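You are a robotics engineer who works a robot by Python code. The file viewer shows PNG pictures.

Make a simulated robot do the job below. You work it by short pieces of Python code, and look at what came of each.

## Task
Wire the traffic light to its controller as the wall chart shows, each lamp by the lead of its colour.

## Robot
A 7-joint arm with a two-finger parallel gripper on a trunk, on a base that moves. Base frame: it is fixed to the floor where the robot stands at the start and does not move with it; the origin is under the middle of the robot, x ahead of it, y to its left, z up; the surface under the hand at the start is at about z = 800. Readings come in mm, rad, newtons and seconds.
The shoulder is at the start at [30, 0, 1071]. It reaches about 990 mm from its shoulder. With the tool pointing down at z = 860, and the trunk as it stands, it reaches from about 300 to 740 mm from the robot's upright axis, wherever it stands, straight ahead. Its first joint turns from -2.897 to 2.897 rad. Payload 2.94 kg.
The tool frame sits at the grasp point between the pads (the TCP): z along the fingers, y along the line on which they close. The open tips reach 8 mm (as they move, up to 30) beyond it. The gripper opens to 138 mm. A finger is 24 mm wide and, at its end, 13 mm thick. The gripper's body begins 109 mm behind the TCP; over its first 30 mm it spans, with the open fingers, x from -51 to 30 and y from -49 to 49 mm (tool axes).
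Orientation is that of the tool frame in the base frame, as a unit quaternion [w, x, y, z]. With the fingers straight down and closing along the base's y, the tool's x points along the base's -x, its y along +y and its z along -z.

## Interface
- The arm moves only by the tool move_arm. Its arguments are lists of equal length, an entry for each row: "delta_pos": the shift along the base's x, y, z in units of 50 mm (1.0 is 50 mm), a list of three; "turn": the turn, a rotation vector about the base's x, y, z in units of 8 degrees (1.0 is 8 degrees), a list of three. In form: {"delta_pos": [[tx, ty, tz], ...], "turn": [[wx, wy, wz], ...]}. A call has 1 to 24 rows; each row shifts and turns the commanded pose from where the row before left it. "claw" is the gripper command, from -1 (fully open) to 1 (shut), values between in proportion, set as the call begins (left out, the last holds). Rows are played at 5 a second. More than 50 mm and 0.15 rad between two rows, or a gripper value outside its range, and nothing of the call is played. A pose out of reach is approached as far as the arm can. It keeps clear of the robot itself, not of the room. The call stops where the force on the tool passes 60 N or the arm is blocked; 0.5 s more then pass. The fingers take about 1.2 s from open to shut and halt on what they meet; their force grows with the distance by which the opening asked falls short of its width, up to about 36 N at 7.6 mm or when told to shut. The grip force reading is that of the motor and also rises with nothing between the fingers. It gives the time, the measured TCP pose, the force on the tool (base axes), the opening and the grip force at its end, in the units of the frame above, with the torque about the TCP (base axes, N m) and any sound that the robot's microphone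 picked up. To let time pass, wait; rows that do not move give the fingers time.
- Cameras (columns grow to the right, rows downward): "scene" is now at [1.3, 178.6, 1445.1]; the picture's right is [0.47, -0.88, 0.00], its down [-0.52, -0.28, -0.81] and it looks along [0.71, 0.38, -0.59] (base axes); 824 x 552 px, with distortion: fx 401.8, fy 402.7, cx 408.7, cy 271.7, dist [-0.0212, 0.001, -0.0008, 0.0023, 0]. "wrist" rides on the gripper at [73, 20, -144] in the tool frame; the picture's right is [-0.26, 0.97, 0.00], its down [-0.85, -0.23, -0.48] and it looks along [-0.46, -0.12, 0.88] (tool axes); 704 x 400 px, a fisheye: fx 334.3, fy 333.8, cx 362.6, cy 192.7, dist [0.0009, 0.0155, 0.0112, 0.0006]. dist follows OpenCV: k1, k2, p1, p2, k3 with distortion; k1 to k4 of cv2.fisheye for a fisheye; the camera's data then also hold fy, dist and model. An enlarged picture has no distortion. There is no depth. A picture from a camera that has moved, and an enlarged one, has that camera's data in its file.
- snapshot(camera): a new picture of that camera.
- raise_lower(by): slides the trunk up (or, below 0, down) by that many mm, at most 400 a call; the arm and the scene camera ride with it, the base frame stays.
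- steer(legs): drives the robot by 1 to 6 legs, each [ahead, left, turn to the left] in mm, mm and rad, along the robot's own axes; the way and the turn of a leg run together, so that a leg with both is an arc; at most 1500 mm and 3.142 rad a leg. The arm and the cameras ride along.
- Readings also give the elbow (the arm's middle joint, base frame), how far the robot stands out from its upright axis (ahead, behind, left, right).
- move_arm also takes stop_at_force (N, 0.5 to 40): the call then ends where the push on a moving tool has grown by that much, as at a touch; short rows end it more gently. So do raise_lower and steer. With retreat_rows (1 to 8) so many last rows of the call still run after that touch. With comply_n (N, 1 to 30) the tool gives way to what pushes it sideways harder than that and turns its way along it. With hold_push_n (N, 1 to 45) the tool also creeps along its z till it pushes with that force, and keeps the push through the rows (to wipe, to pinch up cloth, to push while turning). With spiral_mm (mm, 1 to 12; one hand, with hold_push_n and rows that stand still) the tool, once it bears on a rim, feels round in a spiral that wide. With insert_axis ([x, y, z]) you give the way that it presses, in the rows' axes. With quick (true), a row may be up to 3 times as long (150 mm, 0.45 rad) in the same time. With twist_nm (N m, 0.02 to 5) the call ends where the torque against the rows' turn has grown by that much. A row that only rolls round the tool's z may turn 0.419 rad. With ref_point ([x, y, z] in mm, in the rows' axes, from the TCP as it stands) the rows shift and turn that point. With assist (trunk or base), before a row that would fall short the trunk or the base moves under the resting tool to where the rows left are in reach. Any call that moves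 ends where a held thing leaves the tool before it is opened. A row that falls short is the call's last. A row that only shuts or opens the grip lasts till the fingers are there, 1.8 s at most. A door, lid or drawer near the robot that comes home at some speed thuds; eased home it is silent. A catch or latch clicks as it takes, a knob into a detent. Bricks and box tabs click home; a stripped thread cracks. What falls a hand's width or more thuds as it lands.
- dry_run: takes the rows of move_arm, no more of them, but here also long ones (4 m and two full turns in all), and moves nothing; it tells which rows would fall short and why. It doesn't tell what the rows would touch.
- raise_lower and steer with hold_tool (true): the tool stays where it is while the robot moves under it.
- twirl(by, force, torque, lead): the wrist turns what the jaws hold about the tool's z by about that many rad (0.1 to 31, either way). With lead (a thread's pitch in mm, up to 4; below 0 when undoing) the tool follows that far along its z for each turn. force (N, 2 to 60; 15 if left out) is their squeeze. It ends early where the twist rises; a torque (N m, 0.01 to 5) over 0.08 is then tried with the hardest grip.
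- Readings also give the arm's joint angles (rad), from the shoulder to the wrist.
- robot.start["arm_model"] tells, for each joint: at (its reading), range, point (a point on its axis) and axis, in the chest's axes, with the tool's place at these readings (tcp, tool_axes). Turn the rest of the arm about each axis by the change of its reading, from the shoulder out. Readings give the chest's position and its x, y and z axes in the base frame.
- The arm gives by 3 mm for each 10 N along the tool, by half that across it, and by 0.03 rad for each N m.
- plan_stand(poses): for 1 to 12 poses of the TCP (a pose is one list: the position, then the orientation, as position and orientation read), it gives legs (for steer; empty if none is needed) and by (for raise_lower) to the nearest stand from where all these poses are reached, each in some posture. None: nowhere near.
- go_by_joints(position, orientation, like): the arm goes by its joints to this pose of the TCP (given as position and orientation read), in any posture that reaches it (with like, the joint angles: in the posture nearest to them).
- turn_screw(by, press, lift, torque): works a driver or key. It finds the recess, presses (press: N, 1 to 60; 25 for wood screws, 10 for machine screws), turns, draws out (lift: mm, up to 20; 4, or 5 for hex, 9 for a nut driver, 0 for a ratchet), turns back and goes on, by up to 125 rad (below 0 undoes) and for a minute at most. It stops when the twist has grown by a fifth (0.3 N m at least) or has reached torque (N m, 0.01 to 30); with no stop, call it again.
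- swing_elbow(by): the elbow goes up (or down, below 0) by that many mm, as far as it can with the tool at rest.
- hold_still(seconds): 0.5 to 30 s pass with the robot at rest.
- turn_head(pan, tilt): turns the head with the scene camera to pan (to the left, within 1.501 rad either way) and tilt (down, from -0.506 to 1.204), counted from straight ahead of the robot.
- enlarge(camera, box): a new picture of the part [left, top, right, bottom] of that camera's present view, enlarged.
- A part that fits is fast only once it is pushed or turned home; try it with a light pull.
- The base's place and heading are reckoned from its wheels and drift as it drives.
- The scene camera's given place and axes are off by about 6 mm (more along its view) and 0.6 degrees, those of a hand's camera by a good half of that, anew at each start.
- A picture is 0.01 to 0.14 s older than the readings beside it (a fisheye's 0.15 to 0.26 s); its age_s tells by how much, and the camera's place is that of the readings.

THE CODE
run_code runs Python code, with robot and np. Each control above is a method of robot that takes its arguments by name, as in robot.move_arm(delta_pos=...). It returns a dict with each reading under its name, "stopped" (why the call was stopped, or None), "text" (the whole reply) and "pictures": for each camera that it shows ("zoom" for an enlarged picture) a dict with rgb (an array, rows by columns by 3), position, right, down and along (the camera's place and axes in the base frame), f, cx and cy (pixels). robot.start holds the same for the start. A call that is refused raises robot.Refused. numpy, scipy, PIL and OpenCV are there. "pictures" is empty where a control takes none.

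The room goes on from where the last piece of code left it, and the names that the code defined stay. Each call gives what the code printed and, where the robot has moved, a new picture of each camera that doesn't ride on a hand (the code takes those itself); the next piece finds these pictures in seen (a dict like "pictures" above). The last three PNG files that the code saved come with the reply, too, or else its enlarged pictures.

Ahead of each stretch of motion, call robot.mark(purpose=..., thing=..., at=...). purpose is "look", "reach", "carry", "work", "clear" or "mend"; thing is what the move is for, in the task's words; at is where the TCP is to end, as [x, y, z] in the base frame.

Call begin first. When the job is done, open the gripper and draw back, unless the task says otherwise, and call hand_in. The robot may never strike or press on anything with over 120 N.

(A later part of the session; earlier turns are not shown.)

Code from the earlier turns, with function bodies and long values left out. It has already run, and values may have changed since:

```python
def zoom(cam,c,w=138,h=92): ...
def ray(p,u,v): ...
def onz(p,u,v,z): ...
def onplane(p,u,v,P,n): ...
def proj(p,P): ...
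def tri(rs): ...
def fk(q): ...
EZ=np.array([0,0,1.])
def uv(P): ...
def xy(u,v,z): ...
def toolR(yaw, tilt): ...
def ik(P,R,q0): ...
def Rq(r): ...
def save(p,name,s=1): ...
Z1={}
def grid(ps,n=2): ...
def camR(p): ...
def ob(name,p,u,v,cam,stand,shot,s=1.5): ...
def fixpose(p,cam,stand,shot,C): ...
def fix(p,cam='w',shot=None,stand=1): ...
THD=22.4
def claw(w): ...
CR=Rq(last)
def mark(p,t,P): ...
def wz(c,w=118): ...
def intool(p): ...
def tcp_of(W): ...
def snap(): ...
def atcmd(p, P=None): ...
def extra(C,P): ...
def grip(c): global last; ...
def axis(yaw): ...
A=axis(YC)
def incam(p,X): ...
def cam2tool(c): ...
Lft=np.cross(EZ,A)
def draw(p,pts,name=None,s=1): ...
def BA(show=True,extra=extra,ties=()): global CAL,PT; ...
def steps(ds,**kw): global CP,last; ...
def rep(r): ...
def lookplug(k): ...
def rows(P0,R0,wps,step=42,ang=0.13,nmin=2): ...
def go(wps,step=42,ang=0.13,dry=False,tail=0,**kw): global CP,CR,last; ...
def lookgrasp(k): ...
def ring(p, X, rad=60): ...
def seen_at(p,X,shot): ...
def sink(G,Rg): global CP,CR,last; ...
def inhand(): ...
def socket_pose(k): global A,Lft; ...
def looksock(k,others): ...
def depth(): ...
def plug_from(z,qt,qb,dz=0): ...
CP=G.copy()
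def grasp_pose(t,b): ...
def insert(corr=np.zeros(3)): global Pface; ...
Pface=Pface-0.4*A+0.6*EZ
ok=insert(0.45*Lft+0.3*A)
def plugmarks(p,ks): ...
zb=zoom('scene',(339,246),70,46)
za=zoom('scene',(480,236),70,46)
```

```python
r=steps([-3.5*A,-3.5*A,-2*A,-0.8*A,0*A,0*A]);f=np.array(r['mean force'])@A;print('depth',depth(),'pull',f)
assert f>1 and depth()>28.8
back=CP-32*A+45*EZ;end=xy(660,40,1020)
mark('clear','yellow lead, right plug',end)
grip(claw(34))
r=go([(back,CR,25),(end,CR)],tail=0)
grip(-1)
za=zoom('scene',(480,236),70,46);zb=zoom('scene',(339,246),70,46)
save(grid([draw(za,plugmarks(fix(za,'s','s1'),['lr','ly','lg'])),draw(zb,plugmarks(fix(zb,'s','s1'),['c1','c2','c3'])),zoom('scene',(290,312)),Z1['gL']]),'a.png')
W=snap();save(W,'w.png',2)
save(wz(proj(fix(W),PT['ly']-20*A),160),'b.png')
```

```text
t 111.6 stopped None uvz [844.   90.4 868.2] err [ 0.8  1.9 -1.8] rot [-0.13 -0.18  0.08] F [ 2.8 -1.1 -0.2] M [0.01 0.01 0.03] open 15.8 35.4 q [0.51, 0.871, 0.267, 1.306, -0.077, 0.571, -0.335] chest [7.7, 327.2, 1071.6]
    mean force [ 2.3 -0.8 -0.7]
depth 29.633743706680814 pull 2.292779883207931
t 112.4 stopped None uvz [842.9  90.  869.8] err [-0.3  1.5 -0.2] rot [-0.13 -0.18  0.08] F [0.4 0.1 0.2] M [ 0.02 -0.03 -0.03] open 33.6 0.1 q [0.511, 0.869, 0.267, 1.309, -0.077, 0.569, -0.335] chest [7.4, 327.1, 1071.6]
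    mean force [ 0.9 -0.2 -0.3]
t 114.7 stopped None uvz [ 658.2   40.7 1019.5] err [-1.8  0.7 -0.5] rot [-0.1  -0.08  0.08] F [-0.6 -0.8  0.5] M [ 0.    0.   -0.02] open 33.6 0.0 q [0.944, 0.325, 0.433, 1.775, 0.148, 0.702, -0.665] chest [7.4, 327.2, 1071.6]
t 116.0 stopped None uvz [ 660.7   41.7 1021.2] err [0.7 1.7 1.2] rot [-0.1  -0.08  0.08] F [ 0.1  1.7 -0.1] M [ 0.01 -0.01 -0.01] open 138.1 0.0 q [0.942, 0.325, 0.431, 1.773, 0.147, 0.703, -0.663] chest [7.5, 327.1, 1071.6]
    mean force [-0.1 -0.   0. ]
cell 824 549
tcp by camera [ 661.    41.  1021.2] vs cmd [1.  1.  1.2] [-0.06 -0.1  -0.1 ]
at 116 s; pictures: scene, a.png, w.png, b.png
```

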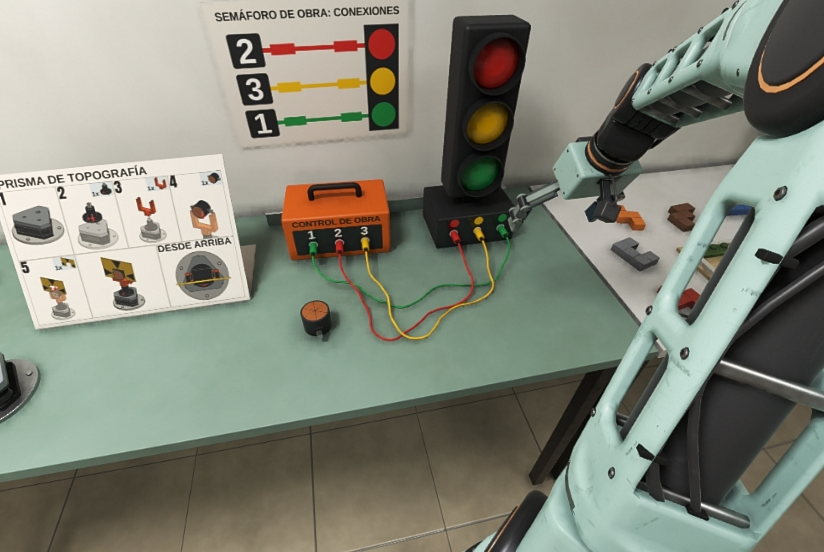

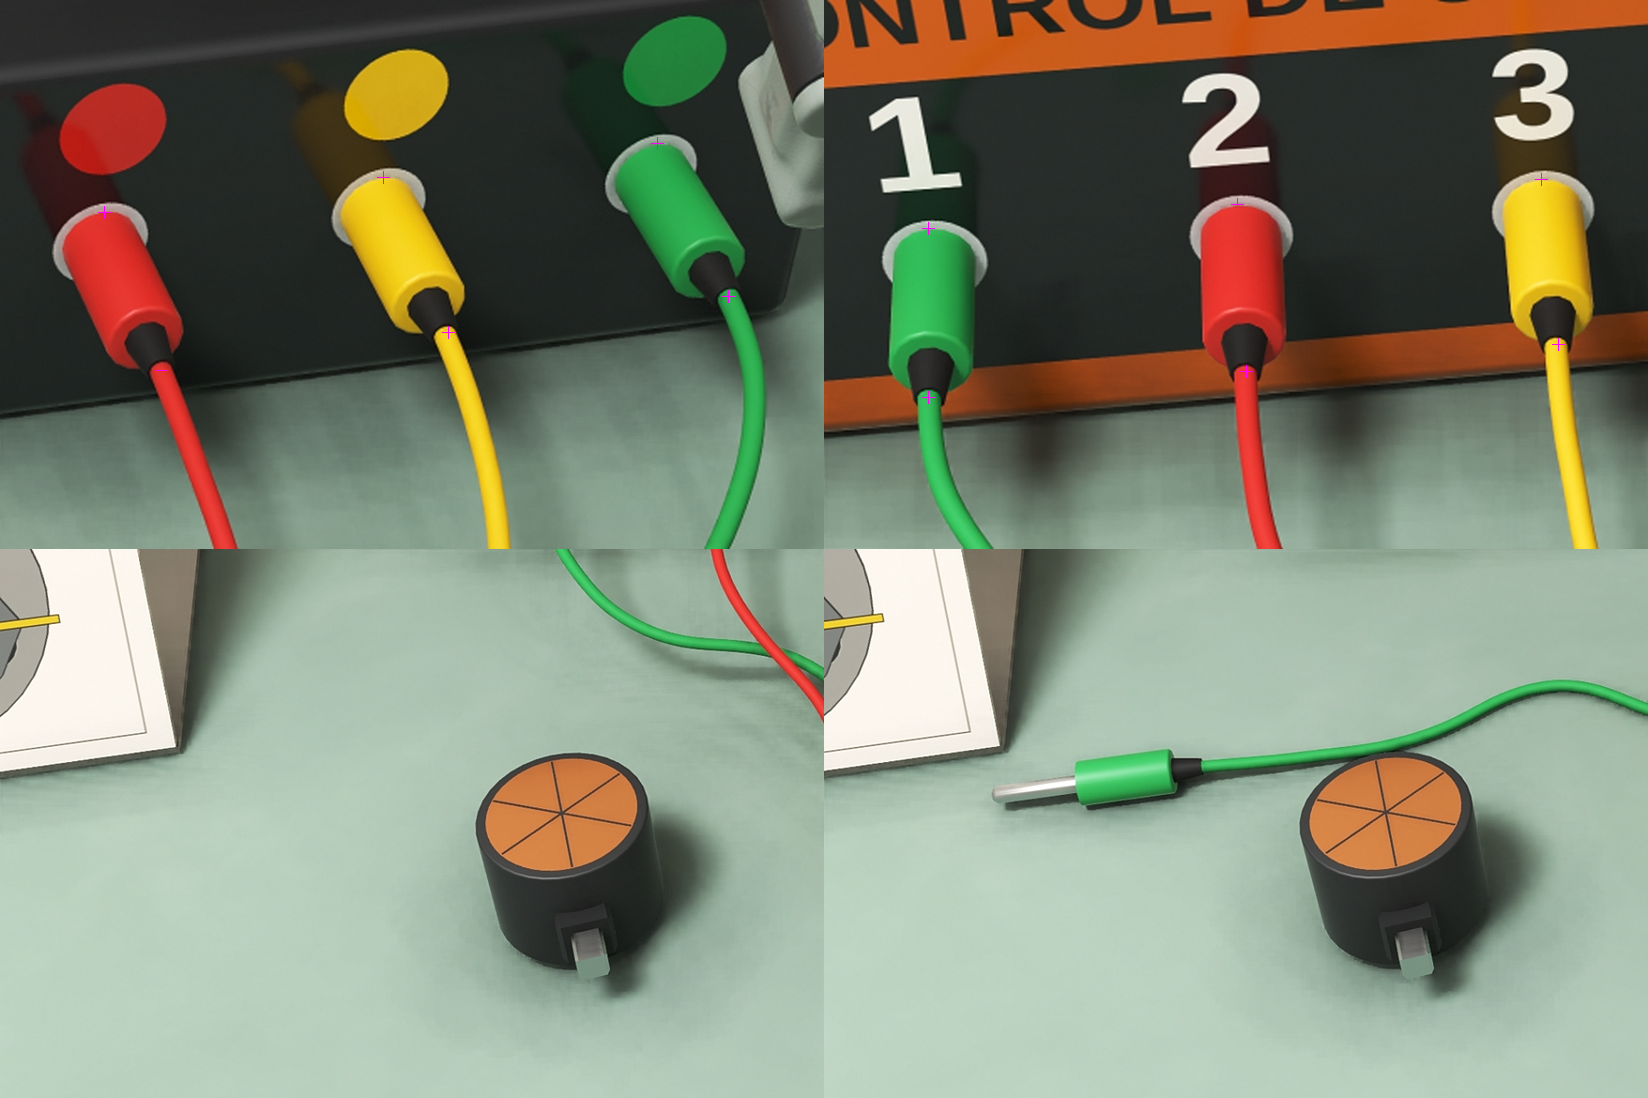

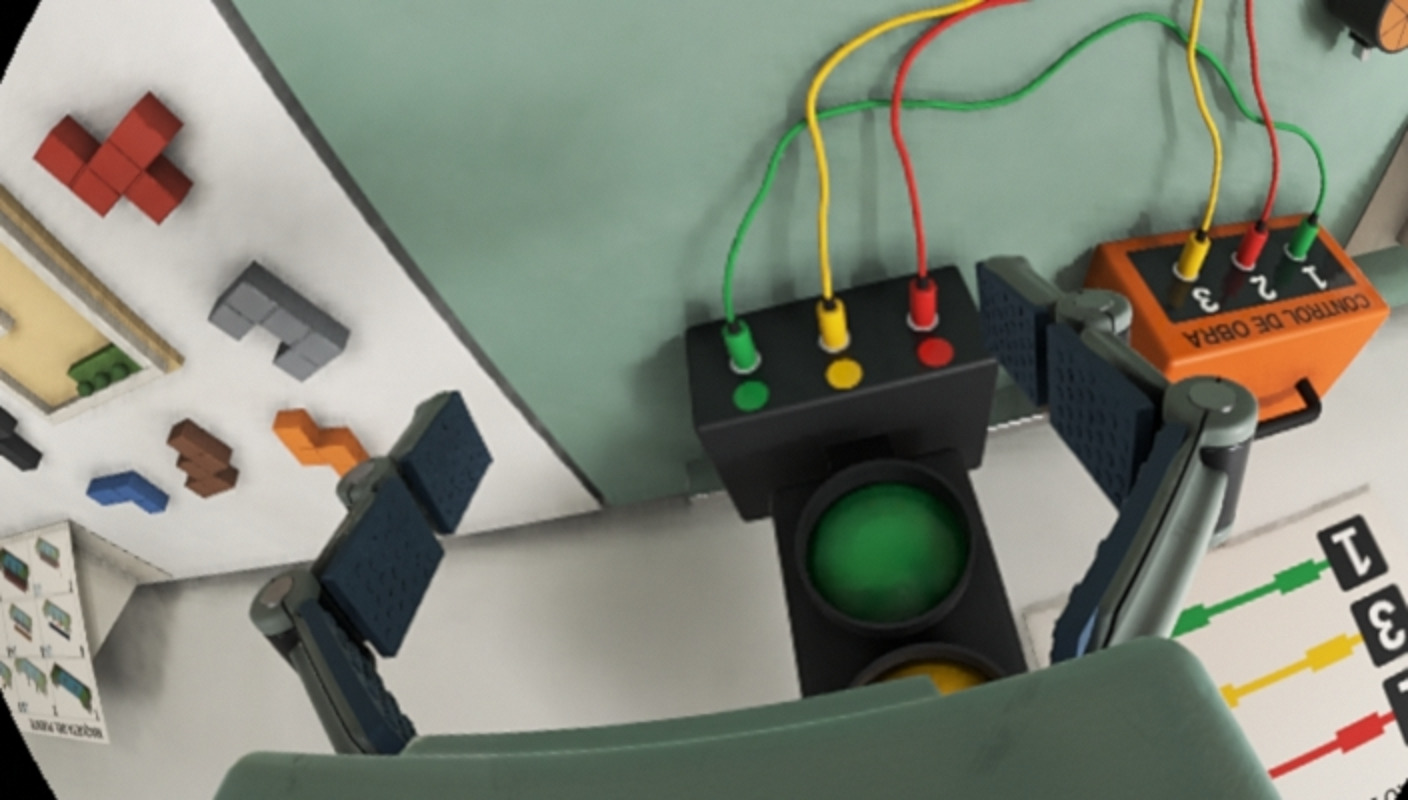

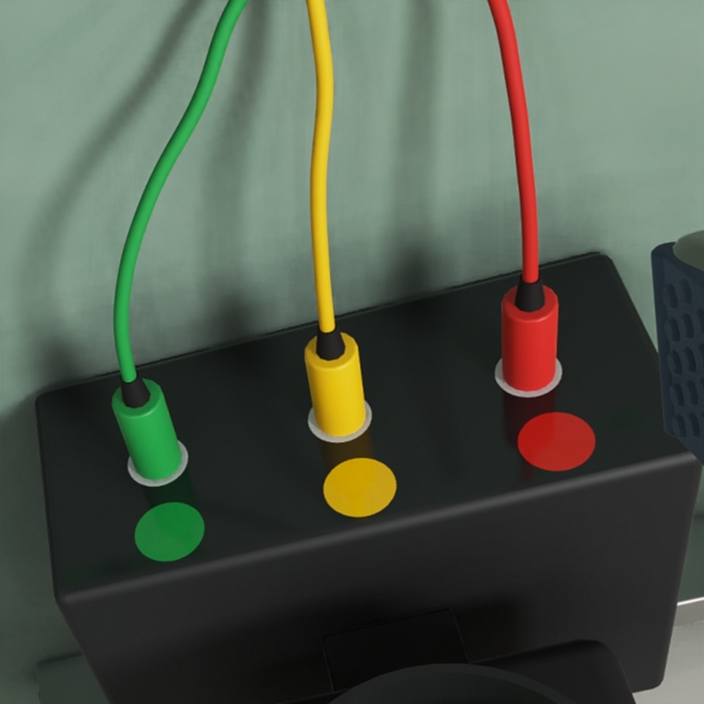

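Request:
hand_in()

```text
Handed in.
```

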